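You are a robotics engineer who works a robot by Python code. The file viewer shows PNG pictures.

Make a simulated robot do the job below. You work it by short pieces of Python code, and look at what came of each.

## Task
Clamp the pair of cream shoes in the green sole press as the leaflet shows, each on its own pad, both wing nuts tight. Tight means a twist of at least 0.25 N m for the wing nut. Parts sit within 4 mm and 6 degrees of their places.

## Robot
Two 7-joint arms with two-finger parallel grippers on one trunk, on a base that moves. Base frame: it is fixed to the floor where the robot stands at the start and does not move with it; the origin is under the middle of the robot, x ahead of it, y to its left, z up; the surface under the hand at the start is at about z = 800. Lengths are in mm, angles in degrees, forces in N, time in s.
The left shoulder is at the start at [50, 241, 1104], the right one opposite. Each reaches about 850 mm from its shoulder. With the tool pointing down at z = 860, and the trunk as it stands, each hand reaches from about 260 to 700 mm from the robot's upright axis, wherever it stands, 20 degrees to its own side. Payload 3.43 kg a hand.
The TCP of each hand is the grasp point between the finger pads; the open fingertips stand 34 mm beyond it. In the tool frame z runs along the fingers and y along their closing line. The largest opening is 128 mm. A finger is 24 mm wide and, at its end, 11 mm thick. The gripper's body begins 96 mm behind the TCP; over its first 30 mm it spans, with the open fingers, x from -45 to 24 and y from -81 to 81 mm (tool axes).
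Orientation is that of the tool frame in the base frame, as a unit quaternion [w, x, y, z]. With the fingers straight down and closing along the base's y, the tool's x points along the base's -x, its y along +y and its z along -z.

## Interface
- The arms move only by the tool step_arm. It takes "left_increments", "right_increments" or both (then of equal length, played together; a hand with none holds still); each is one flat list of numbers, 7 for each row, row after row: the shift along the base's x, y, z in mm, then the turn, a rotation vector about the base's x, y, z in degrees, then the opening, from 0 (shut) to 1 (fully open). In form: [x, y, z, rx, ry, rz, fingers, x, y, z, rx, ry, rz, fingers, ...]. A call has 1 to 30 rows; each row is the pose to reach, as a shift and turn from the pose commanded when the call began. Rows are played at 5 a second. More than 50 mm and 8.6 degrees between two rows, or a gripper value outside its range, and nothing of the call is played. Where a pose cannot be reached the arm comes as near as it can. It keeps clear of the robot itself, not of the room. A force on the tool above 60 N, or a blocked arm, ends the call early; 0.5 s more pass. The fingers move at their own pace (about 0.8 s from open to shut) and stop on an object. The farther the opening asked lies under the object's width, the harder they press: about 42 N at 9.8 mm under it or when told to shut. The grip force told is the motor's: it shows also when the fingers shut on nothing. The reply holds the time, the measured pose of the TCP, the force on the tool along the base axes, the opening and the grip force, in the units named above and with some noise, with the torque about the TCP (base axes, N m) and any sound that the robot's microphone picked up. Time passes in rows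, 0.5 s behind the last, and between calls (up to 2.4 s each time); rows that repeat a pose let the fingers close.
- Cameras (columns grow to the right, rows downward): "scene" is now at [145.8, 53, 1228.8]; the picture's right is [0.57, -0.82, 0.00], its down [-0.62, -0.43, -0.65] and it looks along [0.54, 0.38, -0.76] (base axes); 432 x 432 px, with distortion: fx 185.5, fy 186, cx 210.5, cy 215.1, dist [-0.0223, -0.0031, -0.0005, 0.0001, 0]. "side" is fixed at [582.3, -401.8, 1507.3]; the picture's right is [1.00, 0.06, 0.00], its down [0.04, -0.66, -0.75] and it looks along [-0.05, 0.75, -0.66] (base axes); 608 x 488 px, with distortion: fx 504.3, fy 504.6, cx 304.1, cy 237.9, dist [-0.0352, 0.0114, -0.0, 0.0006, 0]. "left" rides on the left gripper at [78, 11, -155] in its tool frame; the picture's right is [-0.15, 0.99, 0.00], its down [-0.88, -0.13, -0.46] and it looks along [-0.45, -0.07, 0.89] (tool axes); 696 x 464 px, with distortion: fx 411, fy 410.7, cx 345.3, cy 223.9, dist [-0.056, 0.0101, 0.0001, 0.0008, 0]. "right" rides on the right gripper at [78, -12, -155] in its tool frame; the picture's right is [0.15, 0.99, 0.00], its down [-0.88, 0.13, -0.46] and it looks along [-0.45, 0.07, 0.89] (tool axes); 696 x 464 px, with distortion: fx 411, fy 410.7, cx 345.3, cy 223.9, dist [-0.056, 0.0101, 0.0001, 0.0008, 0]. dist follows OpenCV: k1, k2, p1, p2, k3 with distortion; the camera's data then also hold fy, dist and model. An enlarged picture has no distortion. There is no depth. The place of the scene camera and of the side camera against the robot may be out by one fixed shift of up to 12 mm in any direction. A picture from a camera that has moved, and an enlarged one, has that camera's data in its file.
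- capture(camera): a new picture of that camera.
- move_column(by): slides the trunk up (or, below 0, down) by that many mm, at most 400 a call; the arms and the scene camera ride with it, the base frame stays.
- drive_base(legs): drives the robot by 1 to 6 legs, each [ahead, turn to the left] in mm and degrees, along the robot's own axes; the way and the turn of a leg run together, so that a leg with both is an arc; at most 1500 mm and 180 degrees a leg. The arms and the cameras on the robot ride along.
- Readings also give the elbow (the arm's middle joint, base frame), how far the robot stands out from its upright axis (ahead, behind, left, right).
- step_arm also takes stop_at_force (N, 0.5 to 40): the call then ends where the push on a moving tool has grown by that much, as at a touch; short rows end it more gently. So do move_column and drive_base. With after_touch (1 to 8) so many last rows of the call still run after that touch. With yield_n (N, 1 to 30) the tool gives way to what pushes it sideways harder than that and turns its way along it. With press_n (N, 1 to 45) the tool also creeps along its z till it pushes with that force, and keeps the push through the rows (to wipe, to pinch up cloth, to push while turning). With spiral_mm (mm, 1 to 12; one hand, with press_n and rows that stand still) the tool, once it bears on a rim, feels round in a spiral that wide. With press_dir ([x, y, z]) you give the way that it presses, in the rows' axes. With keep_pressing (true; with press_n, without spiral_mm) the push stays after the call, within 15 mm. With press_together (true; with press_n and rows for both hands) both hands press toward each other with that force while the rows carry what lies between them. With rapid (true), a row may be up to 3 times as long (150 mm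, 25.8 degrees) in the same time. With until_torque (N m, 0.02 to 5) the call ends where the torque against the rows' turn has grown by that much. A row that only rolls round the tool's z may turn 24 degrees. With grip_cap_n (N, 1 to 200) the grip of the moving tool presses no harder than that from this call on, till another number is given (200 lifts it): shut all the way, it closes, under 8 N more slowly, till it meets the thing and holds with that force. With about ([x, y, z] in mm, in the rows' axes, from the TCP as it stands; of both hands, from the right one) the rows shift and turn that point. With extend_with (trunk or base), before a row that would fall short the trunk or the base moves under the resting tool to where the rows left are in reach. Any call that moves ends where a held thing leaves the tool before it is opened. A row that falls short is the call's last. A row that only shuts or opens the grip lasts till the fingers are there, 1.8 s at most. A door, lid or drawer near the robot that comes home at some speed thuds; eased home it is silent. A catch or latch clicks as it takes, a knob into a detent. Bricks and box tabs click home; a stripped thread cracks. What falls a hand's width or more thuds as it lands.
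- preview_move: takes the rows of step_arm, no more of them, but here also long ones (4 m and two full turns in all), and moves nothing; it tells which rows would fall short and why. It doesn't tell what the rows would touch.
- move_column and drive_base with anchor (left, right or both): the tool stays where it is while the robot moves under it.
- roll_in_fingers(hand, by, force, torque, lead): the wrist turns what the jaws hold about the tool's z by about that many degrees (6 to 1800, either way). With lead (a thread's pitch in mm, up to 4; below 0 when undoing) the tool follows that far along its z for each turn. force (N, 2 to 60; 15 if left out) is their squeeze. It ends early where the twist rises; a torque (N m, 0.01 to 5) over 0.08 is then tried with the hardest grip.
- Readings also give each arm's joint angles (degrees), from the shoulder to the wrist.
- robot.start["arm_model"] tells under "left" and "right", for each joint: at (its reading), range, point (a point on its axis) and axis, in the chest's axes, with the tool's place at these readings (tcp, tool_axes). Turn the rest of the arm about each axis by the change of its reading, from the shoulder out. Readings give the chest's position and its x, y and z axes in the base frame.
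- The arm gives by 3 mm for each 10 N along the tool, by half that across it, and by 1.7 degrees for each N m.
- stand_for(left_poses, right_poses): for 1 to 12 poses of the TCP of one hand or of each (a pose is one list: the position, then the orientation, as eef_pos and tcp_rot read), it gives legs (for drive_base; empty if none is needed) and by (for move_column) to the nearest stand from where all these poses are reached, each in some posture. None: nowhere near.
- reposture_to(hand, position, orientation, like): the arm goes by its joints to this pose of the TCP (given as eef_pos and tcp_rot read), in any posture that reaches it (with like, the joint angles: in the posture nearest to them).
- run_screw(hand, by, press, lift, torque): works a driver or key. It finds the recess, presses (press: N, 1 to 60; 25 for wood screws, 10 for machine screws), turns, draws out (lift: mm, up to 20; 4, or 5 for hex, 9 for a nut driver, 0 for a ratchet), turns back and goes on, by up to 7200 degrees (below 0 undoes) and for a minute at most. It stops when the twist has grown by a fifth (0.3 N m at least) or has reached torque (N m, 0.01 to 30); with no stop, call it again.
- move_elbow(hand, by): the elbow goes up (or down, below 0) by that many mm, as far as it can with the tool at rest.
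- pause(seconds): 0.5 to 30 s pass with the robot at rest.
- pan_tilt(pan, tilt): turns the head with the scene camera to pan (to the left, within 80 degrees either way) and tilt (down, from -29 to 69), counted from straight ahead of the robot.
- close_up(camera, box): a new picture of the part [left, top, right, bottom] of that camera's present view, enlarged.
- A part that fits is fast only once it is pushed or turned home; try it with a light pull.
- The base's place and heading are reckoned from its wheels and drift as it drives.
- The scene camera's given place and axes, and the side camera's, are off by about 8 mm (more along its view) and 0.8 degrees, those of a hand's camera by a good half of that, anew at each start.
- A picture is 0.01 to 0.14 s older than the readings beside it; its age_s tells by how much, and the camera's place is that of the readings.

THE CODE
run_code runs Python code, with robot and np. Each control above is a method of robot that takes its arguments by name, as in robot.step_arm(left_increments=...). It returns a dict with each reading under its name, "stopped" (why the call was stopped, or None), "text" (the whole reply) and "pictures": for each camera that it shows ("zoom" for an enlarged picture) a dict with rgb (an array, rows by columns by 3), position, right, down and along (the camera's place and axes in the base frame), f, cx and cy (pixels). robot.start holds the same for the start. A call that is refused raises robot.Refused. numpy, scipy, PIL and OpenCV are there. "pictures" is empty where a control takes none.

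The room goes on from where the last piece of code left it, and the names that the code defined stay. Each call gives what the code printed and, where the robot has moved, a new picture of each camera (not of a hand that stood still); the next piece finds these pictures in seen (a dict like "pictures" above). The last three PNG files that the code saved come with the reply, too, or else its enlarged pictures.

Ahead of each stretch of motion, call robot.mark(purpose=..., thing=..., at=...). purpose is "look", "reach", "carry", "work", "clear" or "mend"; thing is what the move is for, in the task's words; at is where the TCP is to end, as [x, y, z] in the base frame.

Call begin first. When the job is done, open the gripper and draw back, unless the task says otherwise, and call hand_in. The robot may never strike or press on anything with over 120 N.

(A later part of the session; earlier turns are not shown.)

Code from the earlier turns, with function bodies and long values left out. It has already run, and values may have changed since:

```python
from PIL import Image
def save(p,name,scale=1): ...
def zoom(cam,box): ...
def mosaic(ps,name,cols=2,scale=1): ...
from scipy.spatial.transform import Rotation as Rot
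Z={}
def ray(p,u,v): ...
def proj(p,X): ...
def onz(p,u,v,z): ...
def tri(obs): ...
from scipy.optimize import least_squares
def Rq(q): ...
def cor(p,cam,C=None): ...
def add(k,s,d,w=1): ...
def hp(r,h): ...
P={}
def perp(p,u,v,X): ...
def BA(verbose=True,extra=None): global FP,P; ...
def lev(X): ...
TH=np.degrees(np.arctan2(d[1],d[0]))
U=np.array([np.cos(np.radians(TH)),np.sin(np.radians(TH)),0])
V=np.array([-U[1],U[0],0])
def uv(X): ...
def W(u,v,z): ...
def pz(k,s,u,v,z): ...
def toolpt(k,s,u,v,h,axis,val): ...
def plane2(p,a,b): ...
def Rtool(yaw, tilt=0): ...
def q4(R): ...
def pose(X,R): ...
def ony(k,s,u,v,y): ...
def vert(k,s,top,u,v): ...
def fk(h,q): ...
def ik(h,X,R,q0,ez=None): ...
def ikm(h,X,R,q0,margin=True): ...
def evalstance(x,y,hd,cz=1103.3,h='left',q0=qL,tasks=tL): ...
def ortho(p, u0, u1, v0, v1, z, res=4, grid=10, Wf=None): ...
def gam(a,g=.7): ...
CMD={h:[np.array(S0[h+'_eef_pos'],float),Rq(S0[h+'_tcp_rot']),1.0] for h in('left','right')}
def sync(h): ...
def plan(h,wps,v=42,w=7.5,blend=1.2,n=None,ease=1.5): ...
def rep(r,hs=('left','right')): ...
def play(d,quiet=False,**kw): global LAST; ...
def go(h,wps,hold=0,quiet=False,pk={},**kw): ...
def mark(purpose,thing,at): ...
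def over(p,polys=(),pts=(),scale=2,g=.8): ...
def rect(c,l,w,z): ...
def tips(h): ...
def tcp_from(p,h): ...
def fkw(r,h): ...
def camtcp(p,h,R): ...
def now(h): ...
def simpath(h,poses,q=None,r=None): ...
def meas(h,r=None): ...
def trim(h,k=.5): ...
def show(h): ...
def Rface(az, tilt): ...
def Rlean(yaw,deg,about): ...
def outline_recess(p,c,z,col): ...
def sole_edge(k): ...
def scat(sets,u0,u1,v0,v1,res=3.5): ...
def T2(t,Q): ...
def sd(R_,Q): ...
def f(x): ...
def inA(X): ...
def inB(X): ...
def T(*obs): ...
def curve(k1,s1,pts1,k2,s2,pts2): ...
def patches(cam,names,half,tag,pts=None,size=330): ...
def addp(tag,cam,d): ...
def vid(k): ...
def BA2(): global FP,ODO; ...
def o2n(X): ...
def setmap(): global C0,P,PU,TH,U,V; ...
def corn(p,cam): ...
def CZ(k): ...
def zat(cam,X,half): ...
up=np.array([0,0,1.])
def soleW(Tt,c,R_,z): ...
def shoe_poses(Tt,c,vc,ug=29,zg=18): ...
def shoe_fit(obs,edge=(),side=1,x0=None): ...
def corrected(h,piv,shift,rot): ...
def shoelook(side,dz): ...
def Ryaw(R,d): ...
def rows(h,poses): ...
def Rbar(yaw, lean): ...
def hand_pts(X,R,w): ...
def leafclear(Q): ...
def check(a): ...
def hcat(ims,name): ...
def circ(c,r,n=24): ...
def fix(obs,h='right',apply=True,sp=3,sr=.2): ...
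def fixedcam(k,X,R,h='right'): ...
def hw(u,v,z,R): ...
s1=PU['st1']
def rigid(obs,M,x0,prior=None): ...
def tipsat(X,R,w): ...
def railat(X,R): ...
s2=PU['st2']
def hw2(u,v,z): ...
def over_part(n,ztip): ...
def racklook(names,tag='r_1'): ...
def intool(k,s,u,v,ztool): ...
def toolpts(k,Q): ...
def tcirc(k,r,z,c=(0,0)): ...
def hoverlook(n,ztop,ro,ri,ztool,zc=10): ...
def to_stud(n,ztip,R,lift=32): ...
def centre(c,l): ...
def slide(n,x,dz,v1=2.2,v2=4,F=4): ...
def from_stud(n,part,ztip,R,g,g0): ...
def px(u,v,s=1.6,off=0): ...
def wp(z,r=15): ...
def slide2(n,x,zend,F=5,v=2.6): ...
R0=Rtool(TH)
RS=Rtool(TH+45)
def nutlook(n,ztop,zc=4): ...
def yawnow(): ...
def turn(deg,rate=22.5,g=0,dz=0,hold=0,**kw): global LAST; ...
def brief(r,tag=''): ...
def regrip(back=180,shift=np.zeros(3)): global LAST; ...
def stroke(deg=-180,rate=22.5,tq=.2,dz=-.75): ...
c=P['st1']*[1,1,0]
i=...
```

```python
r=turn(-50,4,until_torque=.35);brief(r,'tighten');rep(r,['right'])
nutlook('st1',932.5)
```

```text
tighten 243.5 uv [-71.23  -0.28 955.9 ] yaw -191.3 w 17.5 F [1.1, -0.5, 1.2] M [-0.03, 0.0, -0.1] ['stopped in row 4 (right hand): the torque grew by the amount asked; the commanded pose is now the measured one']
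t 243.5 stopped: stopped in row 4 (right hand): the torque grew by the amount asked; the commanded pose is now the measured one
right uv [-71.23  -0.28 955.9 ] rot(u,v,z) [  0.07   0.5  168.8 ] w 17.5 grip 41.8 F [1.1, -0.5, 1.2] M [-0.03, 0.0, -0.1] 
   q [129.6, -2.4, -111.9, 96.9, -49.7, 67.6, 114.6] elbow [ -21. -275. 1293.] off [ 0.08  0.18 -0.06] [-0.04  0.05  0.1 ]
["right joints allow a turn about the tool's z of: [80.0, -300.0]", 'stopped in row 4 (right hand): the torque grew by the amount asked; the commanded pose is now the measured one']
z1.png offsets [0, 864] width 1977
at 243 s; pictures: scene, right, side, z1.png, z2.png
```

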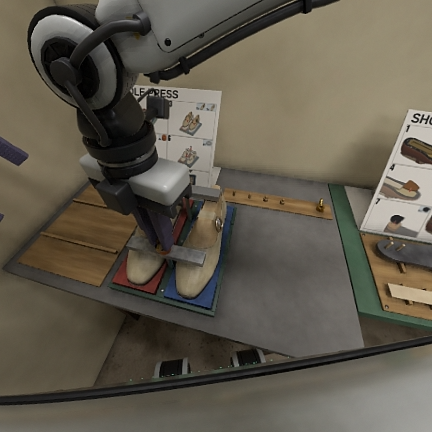

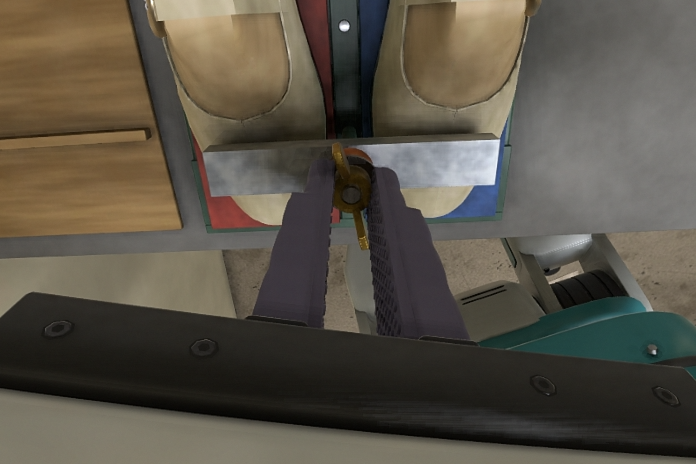

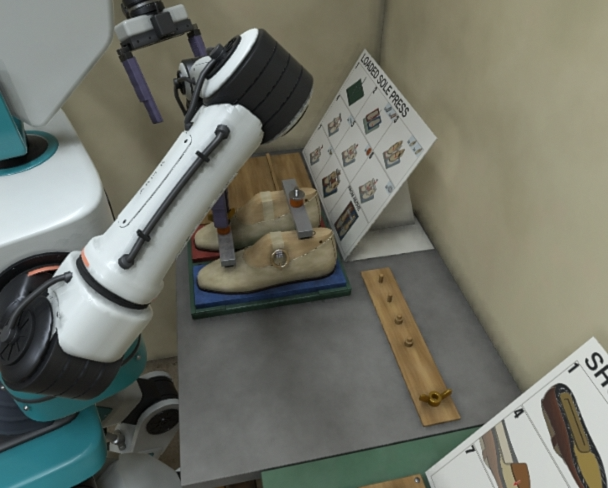

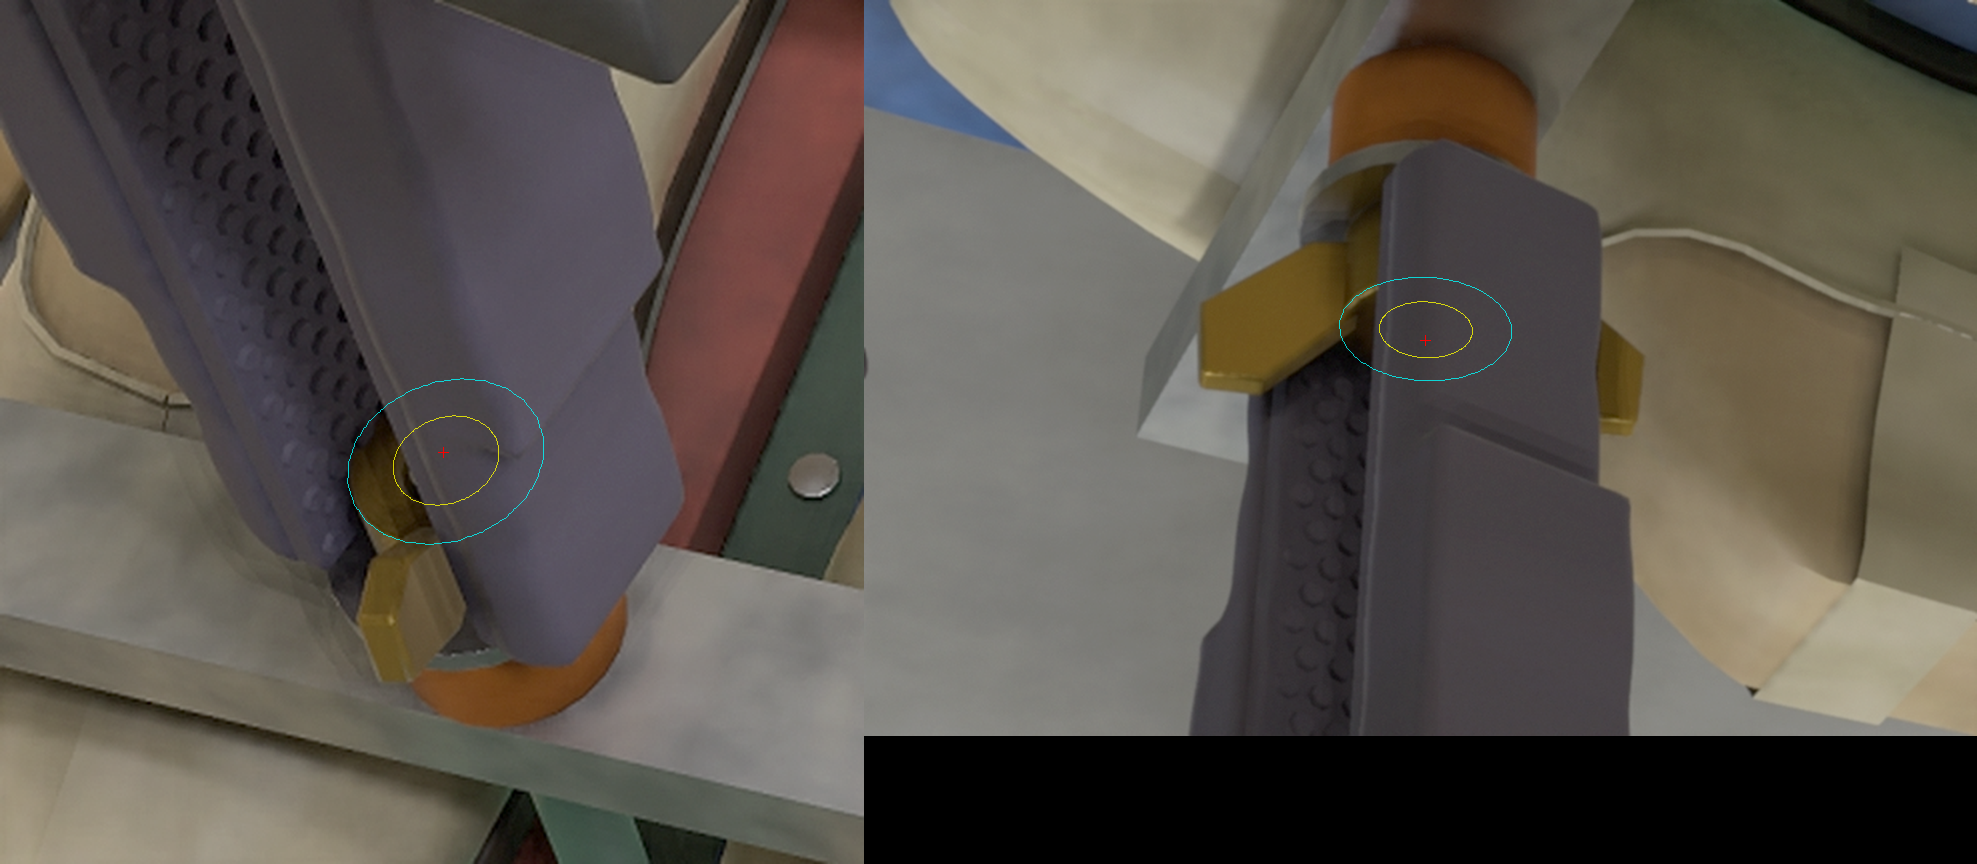

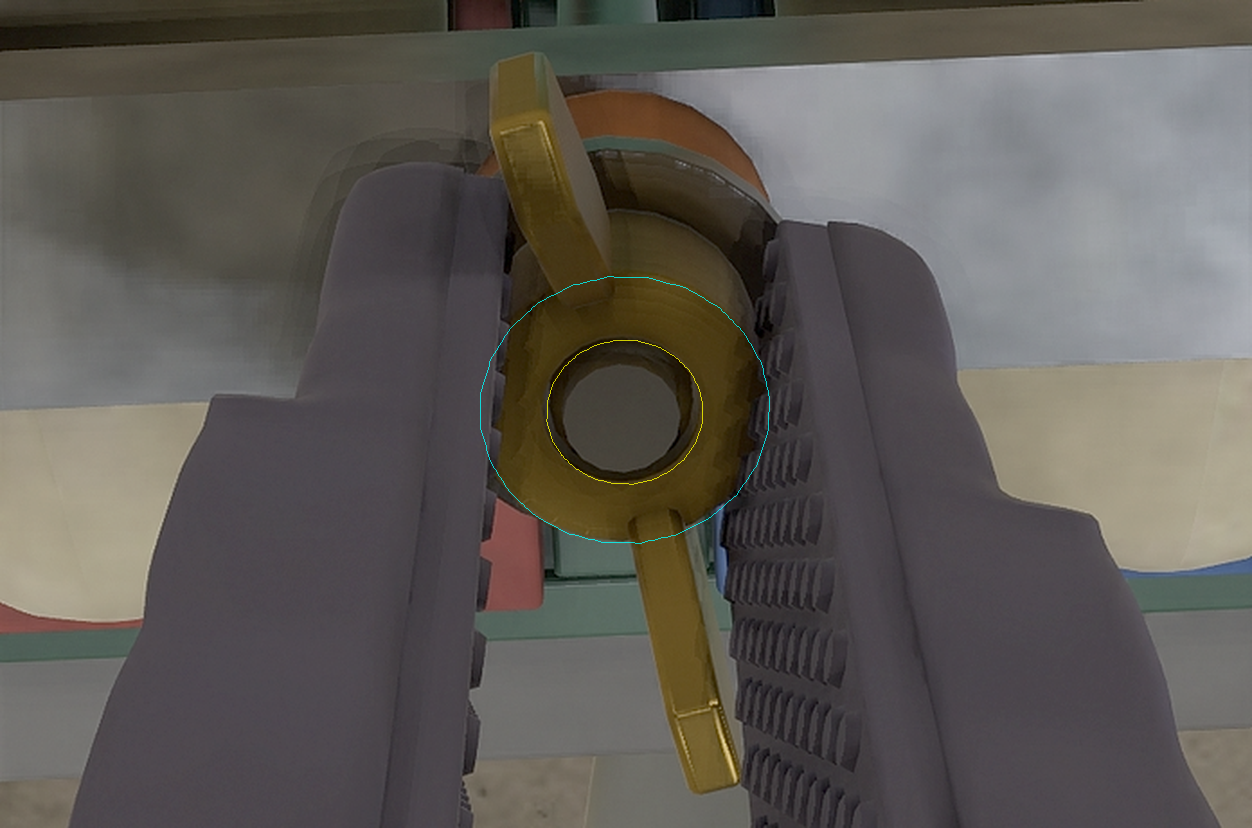

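```python
r=turn(-8,3,hold=2,until_torque=.62);brief(r,'check');rep(r,['right'])
nutlook('st1',932.5)
```

```text
check 245.3 uv [-71.35  -0.35 955.9 ] yaw -198.1 w 17.6 F [0.0, -0.1, 0.5] M [-0.03, 0.07, 0.38] []
t 245.3 stopped: None
right uv [-71.35  -0.35 955.9 ] rot(u,v,z) [  0.35   0.12 162.04] w 17.6 grip 42.3 F [0.0, -0.1, 0.5] M [-0.03, 0.07, 0.38] 
   q [130.6, -2.6, -112.8, 97.1, -48.5, 66.4, 120.6] elbow [ -23. -276. 1298.] off [-0.02  0.08 -0.06] [0.21 0.26 1.33]
["right joints allow a turn about the tool's z of: [70.0, -300.0]"]
z1.png offsets [0, 864] width 1977
at 245 s; pictures: scene, right, side, z1.png, z2.png
```

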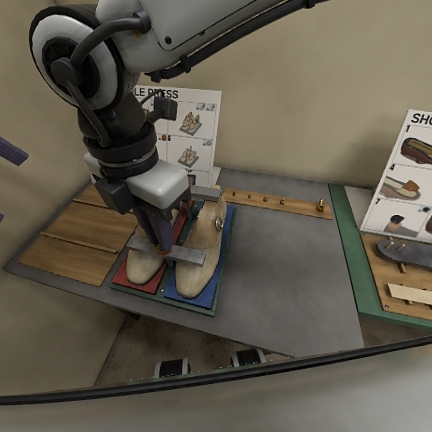

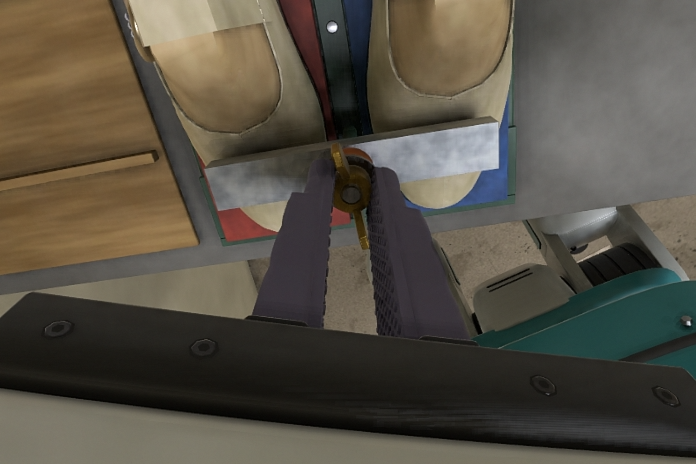

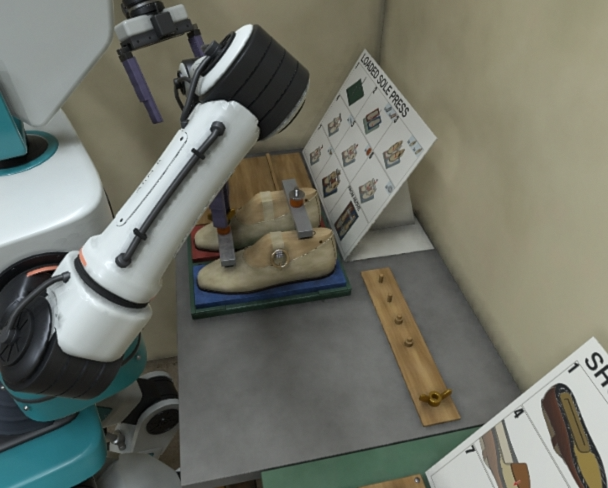

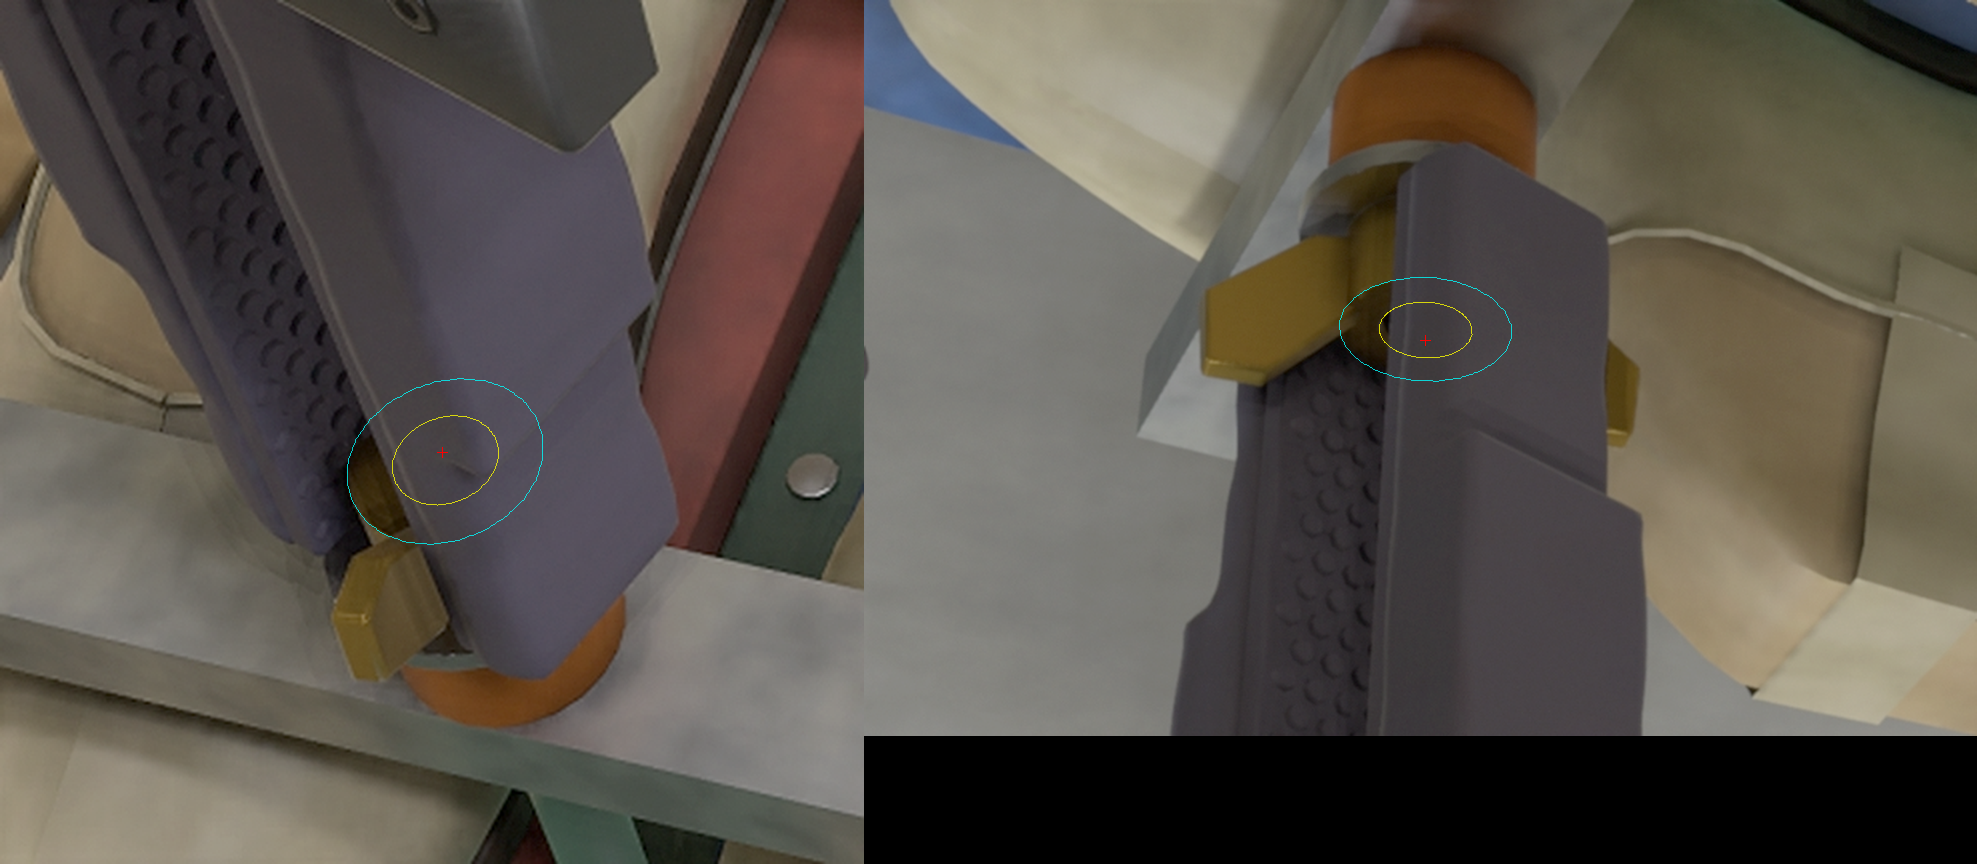

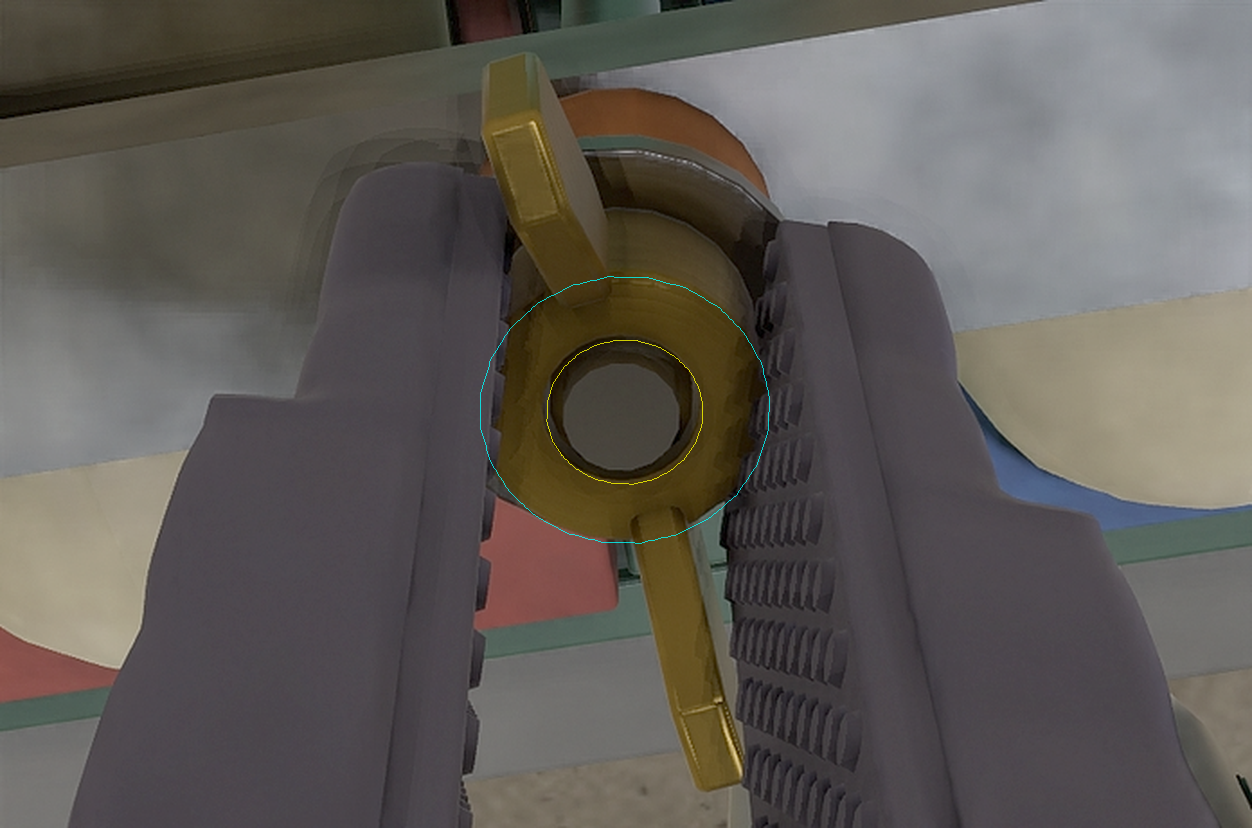

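```python
Z['c_f']=robot.capture(camera='scene')['pictures']['scene'];Z['s_f']=robot.capture(camera='side')['pictures']['side']
for a,b in [((411,111),(593,338)),((360,231),(425,474))]:
    X,e=T(('c_f',1,*a),('s_f',1,*b));print(uv(X),e)
print(uv(CMD['right'][0]))
```

```text
[ 304.92 -465.61 1065.01] [1.8, 1.8]
[ 156.13 -464.48  803.53] [0.7, 0.7]
[-71.36  -0.44 955.96]
at 245 s; pictures: none, as the robot has not moved
```

```python
CMD['right'][0]=W(s1[0],s1[1],956.8);y0=-199.3
CMD['right'][1]=Rot.concatenate([CMD['right'][1],Rtool(TH+y0)]).mean()
mark('clear','wing nut',W(s1[0],s1[1],992))
go('right',[(None,None,.3)],quiet=True,pk=dict(n=1))
mark('reach','wing nut',over_part('n2',838))
t=uv(over_part('n2',838))
wp_=[(W(s1[0],s1[1],994),None,None,22),(W(15,-110,1008),Rtool(TH-135),None,38),(W(120,-265,995),Rtool(TH-65),None,40),(W(t[0]-8,t[1]+8,935),Rtool(TH-8),None,36),(W(t[0],t[1],t[2]+25),R0,None,28),(W(*t),None,None,22)]
def tryplay(wp_,ws=(13,8.2)):
    for w in ws:
        a=plan('right',wp_,w=w);print(len(a),'rows')
        if not check(a): return None
        try: return play({'right':a})
        except robot.Refused as e: print('refused',e)
tryplay(wp_)
Z['r_1']=zoom('right',[250,70,600,330]);Image.fromarray(over(CZ('r_1'),[],[P[n] for n in ['w1','w2','n2']],2,.9)).save('z1.png')
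```

```text
21 rows
leaflet 192 wall 98.9 lowest 838.0
refused row 4 steps farther than a row can; nothing moved
29 rows
leaflet 192 wall 98.9 lowest 838.0
t 252.3 stopped: None
right uv [ 210.1  -361.57  871.5 ] rot(u,v,z) [0.14 0.21 0.78] w 38.5 grip 0.0 F [0.1, -0.5, -0.4] M [-0.02, -0.02, 0.0] 
   q [101.1, 61.8, -105.0, 93.2, -84.8, 84.6, -129.7] elbow [   6. -583. 1134.] off [-1.04 -0.07 -0.5 ] [0.08 0.24 0.78]
["right joints allow a turn about the tool's z of: [300.0, -40.0]"]
at 252 s; pictures: scene, right, side, z1.png
```

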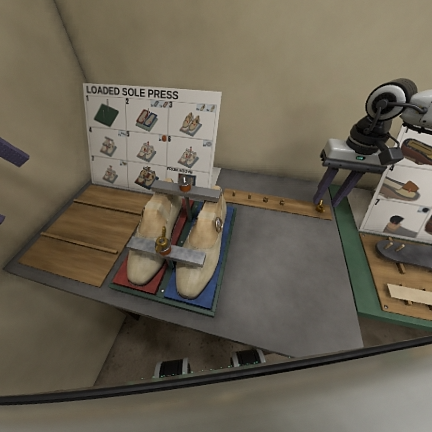

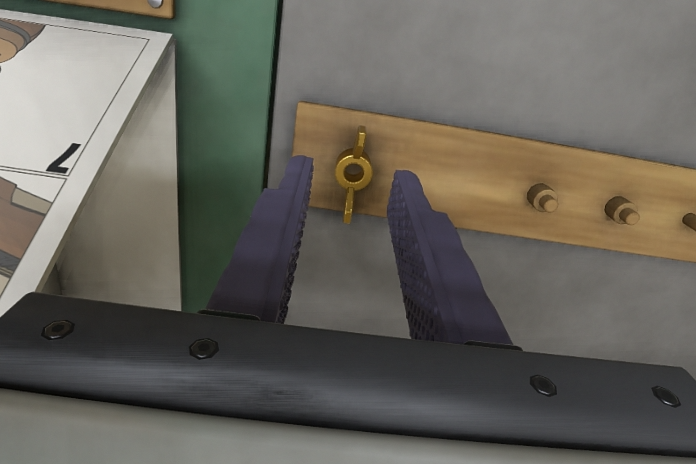

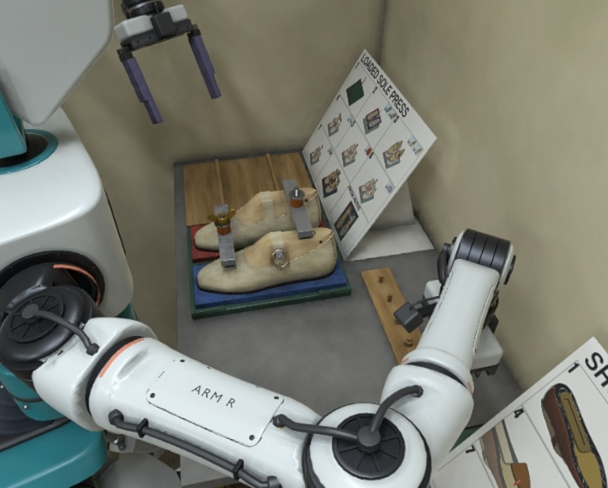

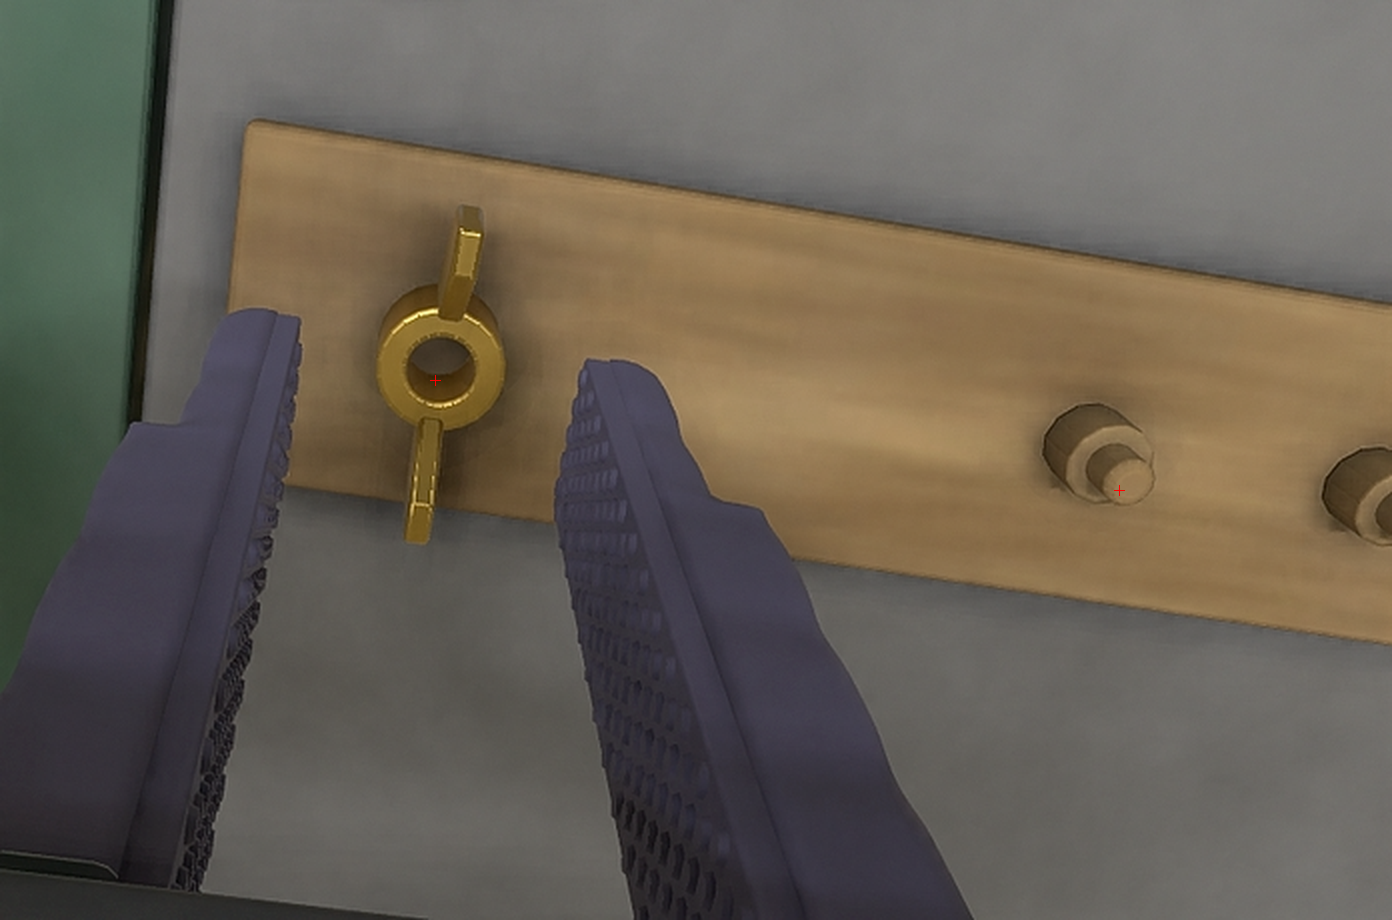

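```python
Z['l_ref1']=zat('left',P['st1']-up*15,64);Z['c_ref1']=zat('scene',P['st1']-up*15,30)
X,R=fix([('r_1',2,'n2',440,368),('r_1',2,'w2',1129,482)])
CMD['right'][1]=Rot.concatenate([R,meas('right')[1]]).mean()
mark('reach','wing nut',over_part('n2',808.3))
r=go('right',[(over_part('n2',820),R0,None,12),(over_part('n2',808.3),None,None,6)],quiet=True)
print(r['right_force'])
go('right',[(None,None,0)],pk=dict(n=1))
Z['r_1']=zoom('right',[272,135,432,255])
Image.fromarray(over(CZ('r_1'),[tcirc('r_1',10,24),tcirc('r_1',5.4,24)],[],1.8,.7)).save('z2.png')
hcat([over(CZ('c_ref1'),[],[],2,.8),over(CZ('l_ref1'),[],[],1.6,.8)],'z1.png')
```

```text
hand in map [ 212.11 -363.08  870.47] vs cmd [ 0.99 -1.31 -1.53] [0.06 0.21 0.65] res [-0.1 -0.1  0.1  0.1]
[-0.2, -1.1, 0.3]
t 254.3 stopped: None
right uv [ 208.98 -360.74  843.  ] rot(u,v,z) [ 0.29 -0.39  0.08] w 18.9 grip 41.4 F [-0.1, 0.4, -0.5] M [0.03, 0.02, 0.0] 
   q [98.0, 62.0, -105.7, 93.9, -86.9, 80.7, -128.5] elbow [   8. -579. 1129.] off [-2.34  0.43  0.7 ] [ 0.39 -0.29  0.08]
["right joints allow a turn about the tool's z of: [300.0, -40.0]"]
z1.png offsets [0, 864] width 1977
at 254 s; pictures: scene, right, side, z2.png, z1.png
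```

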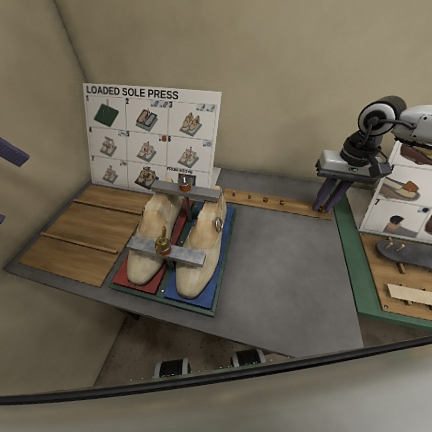

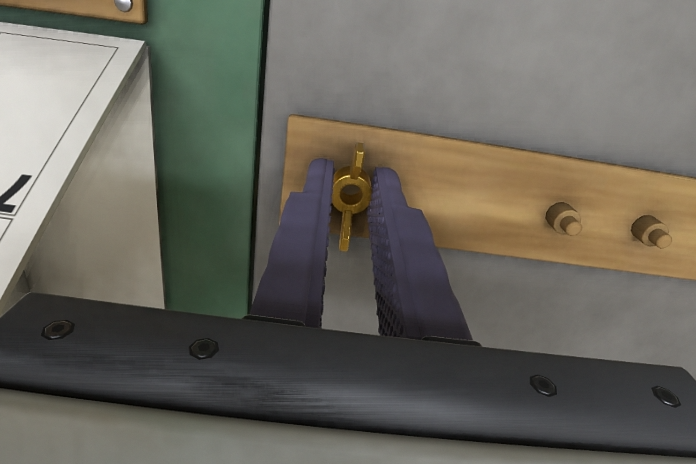

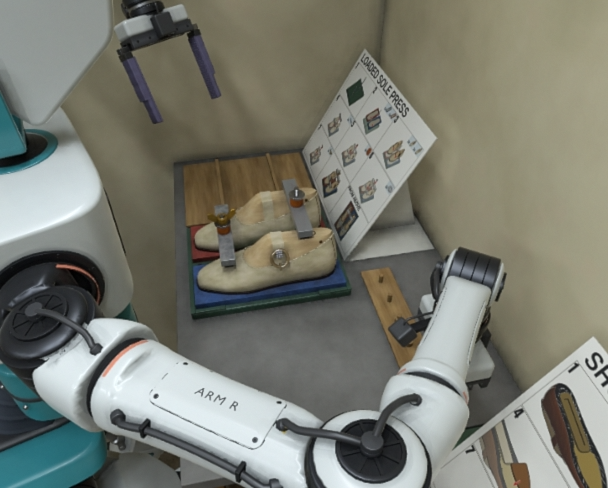

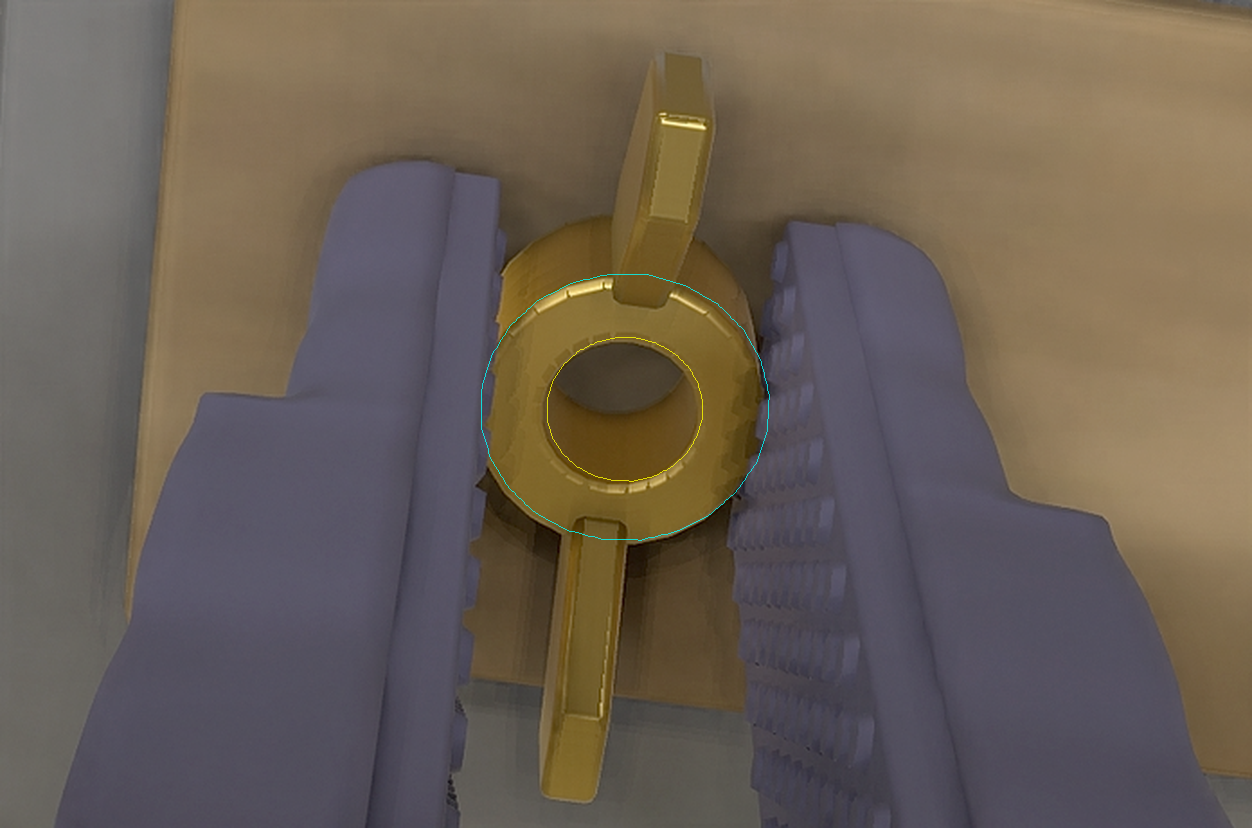

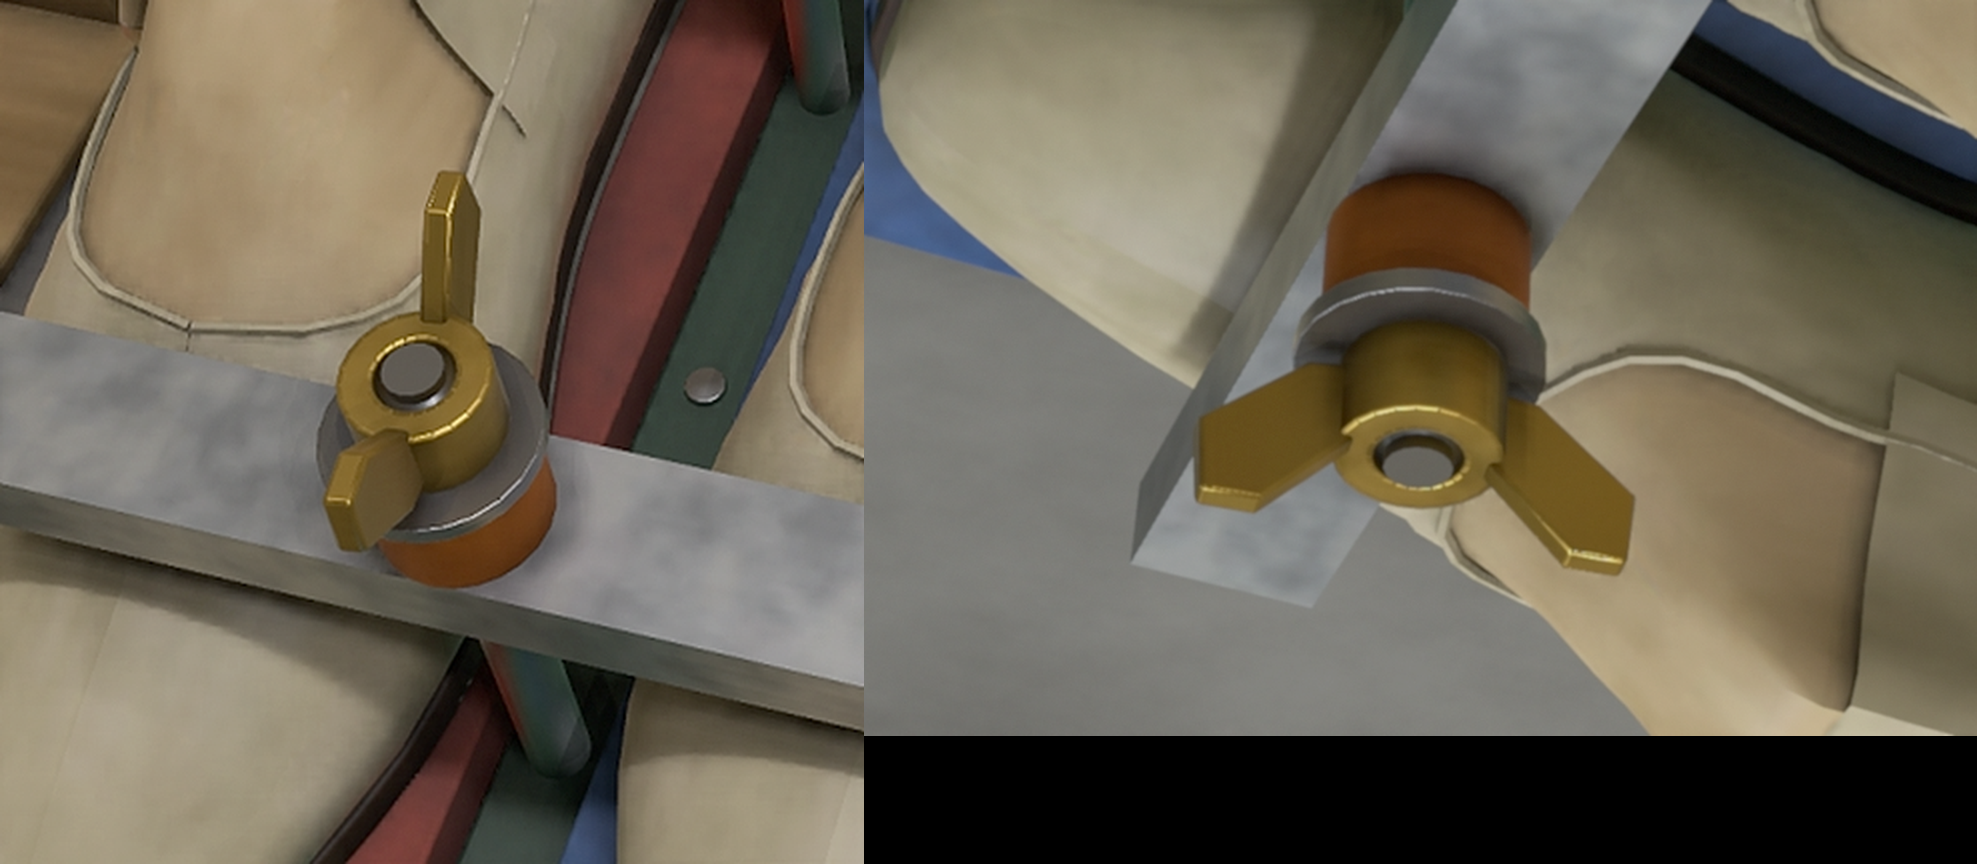

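```python
mark('carry','wing nut',W(s2[0],s2[1],1005))
c=uv(CMD['right'][0]);zt=s2[2]+9
wp_=[(W(c[0],c[1],c[2]+14),None,None,10),(W(c[0]-10,c[1]+8,c[2]+50),None,None,26),(W(c[0]-60,-235,995),R0,None,38),(W(s2[0]+8,-12,zt+34+14),RS,None,38),(W(s2[0],s2[1],zt+34),None,None,9)]
tryplay(wp_,(7.5,))
nutlook('st2',zt+10)
```

```text
17 rows
leaflet 136 wall 98.9 lowest 812.4
t 258.2 stopped: None
right uv [  67.29    1.99 1018.7 ] rot(u,v,z) [-0.02 -0.12 44.93] w 18.9 grip 42.0 F [-0.7, -0.1, -0.5] M [0.0, -0.01, 0.0] 
   q [110.2, 4.8, -90.8, 71.7, -71.2, 97.0, -136.6] elbow [  37. -294. 1208.] off [-1.52  1.71  0.1 ] [ 0.06 -0.1  -0.07]
["right joints allow a turn about the tool's z of: [330.0, -30.0]"]
z1.png offsets [0, 864] width 1977
at 258 s; pictures: scene, right, side, z1.png, z2.png
```

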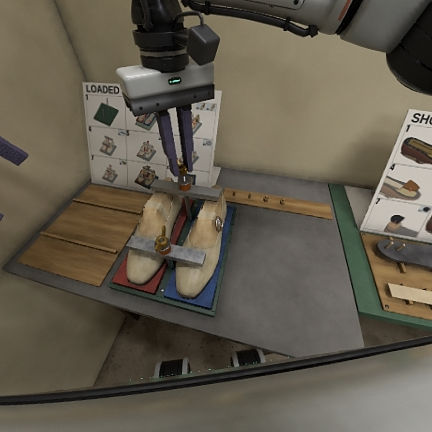

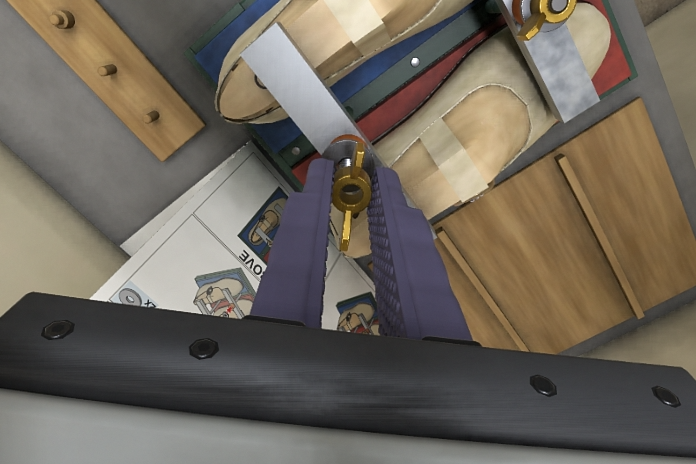

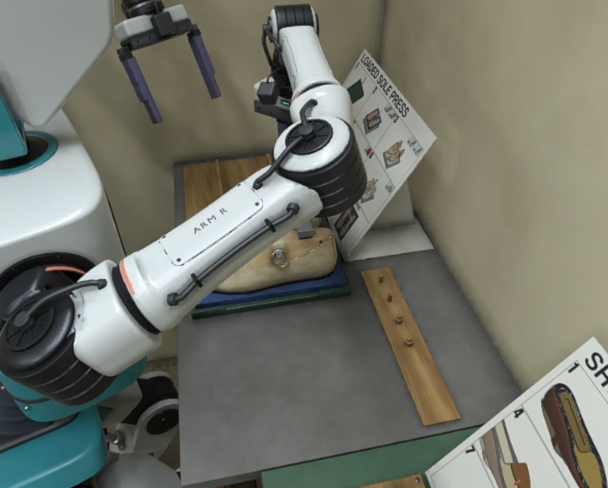

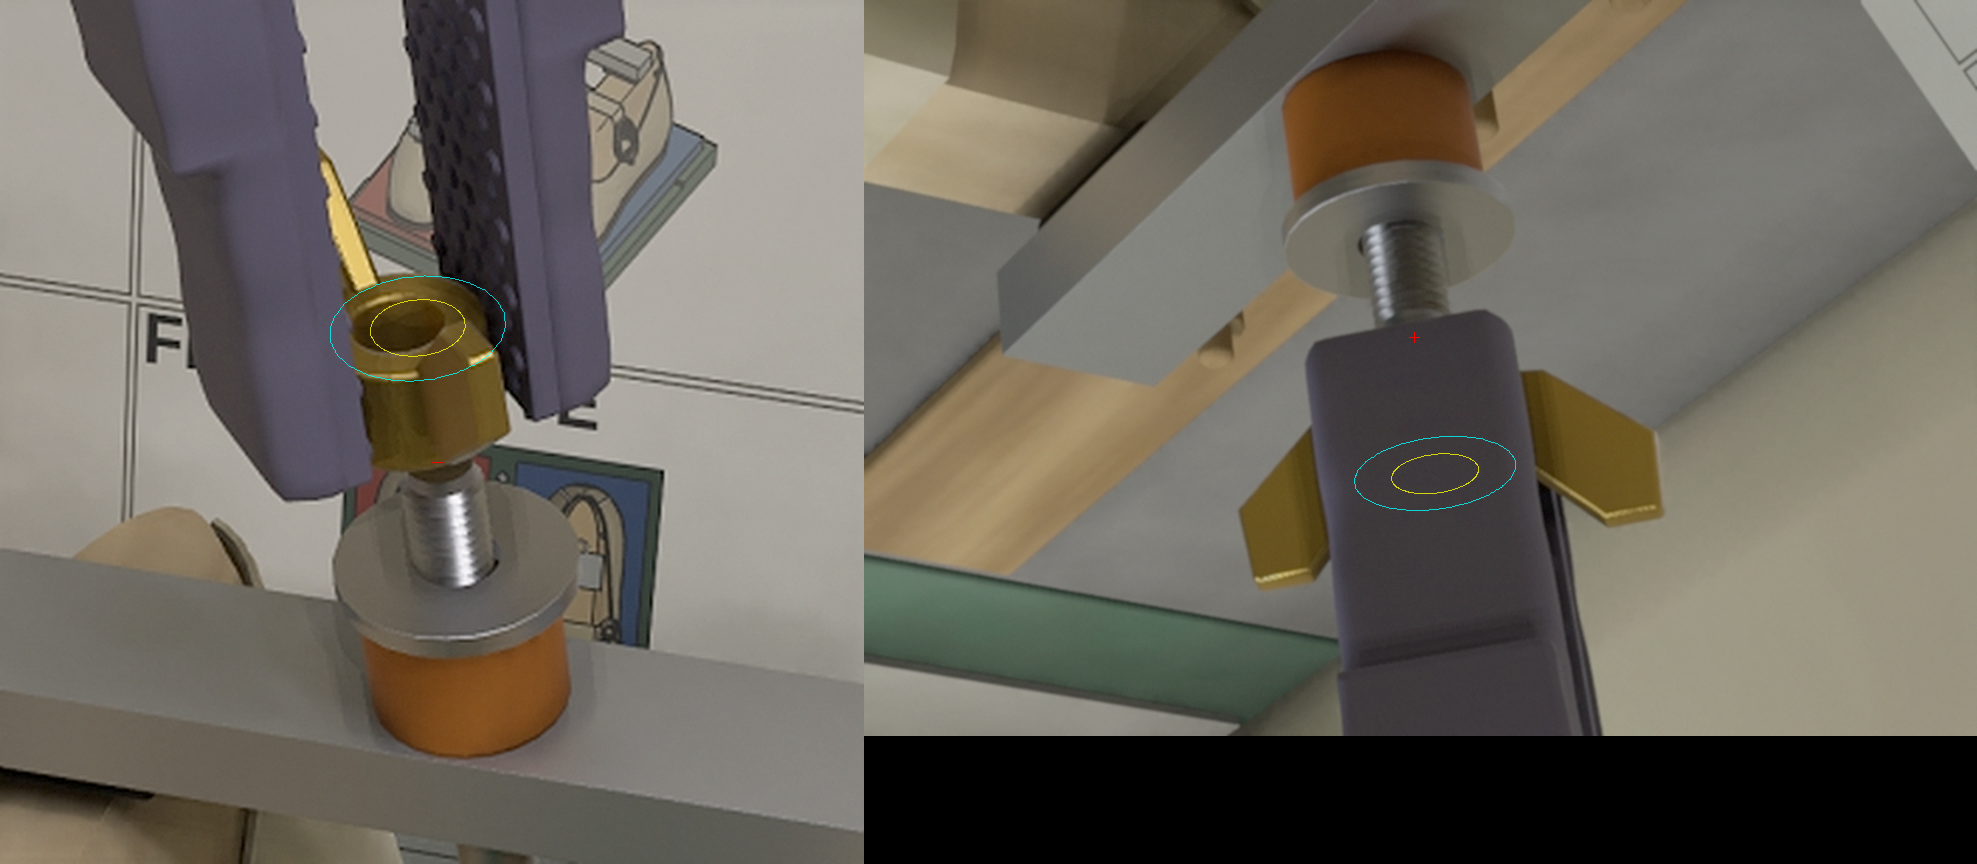

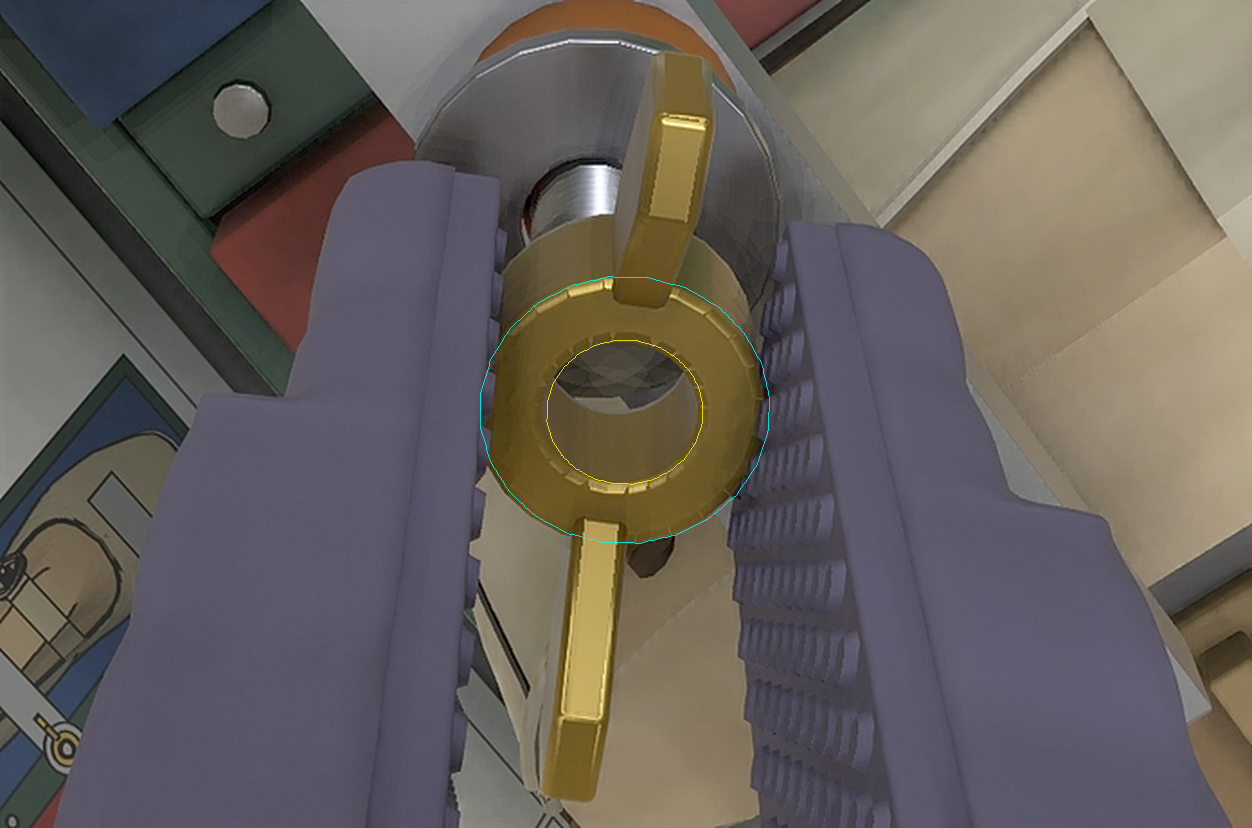

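```python
B,e=T(('c_1',2,481,357),('l_1',1.6,1257-864,583));print(uv(B),e)
d=(U+V)/2**.5
def f(x):
    c=W(*x)
    return np.r_[perp(CZ('c_1'),*px(400,324,2),c),perp(CZ('c_1'),*px(481,357,2),c+up*11-24.5*d),perp(CZ('l_1'),*px(1257,583,1.6,864),c+up*11-24.5*d),perp(CZ('l_1'),*px(1659,514,1.6,864),c+up*11+24.5*d)]
s=least_squares(f,[s2[0],s2[1],995]);x=s.x;print(x,s.fun.round(2),'shift',s2-x)
p=CZ('r_1');zn=onz(p,*px(621,413,1.8),tcp_from(Z['r_1'],'right')[0][2]-24)
print('hand: washer',uv(onz(p,*px(593,216,1.8),zn[2]-(x[2]-961.6)))-uv(zn))
```

```text
[  50.34  -14.98 1005.67] [0.1, 0.1]
[ 67.96   2.21 994.73] [ 0.24 -0.2  -0.2   0.07 -0.26 -0.25  0.19  0.14] shift [  0.34  -2.27 -19.12]
hand: washer [ -0.03  -3.28 -33.13]
at 258 s; pictures: none, as the robot has not moved
```

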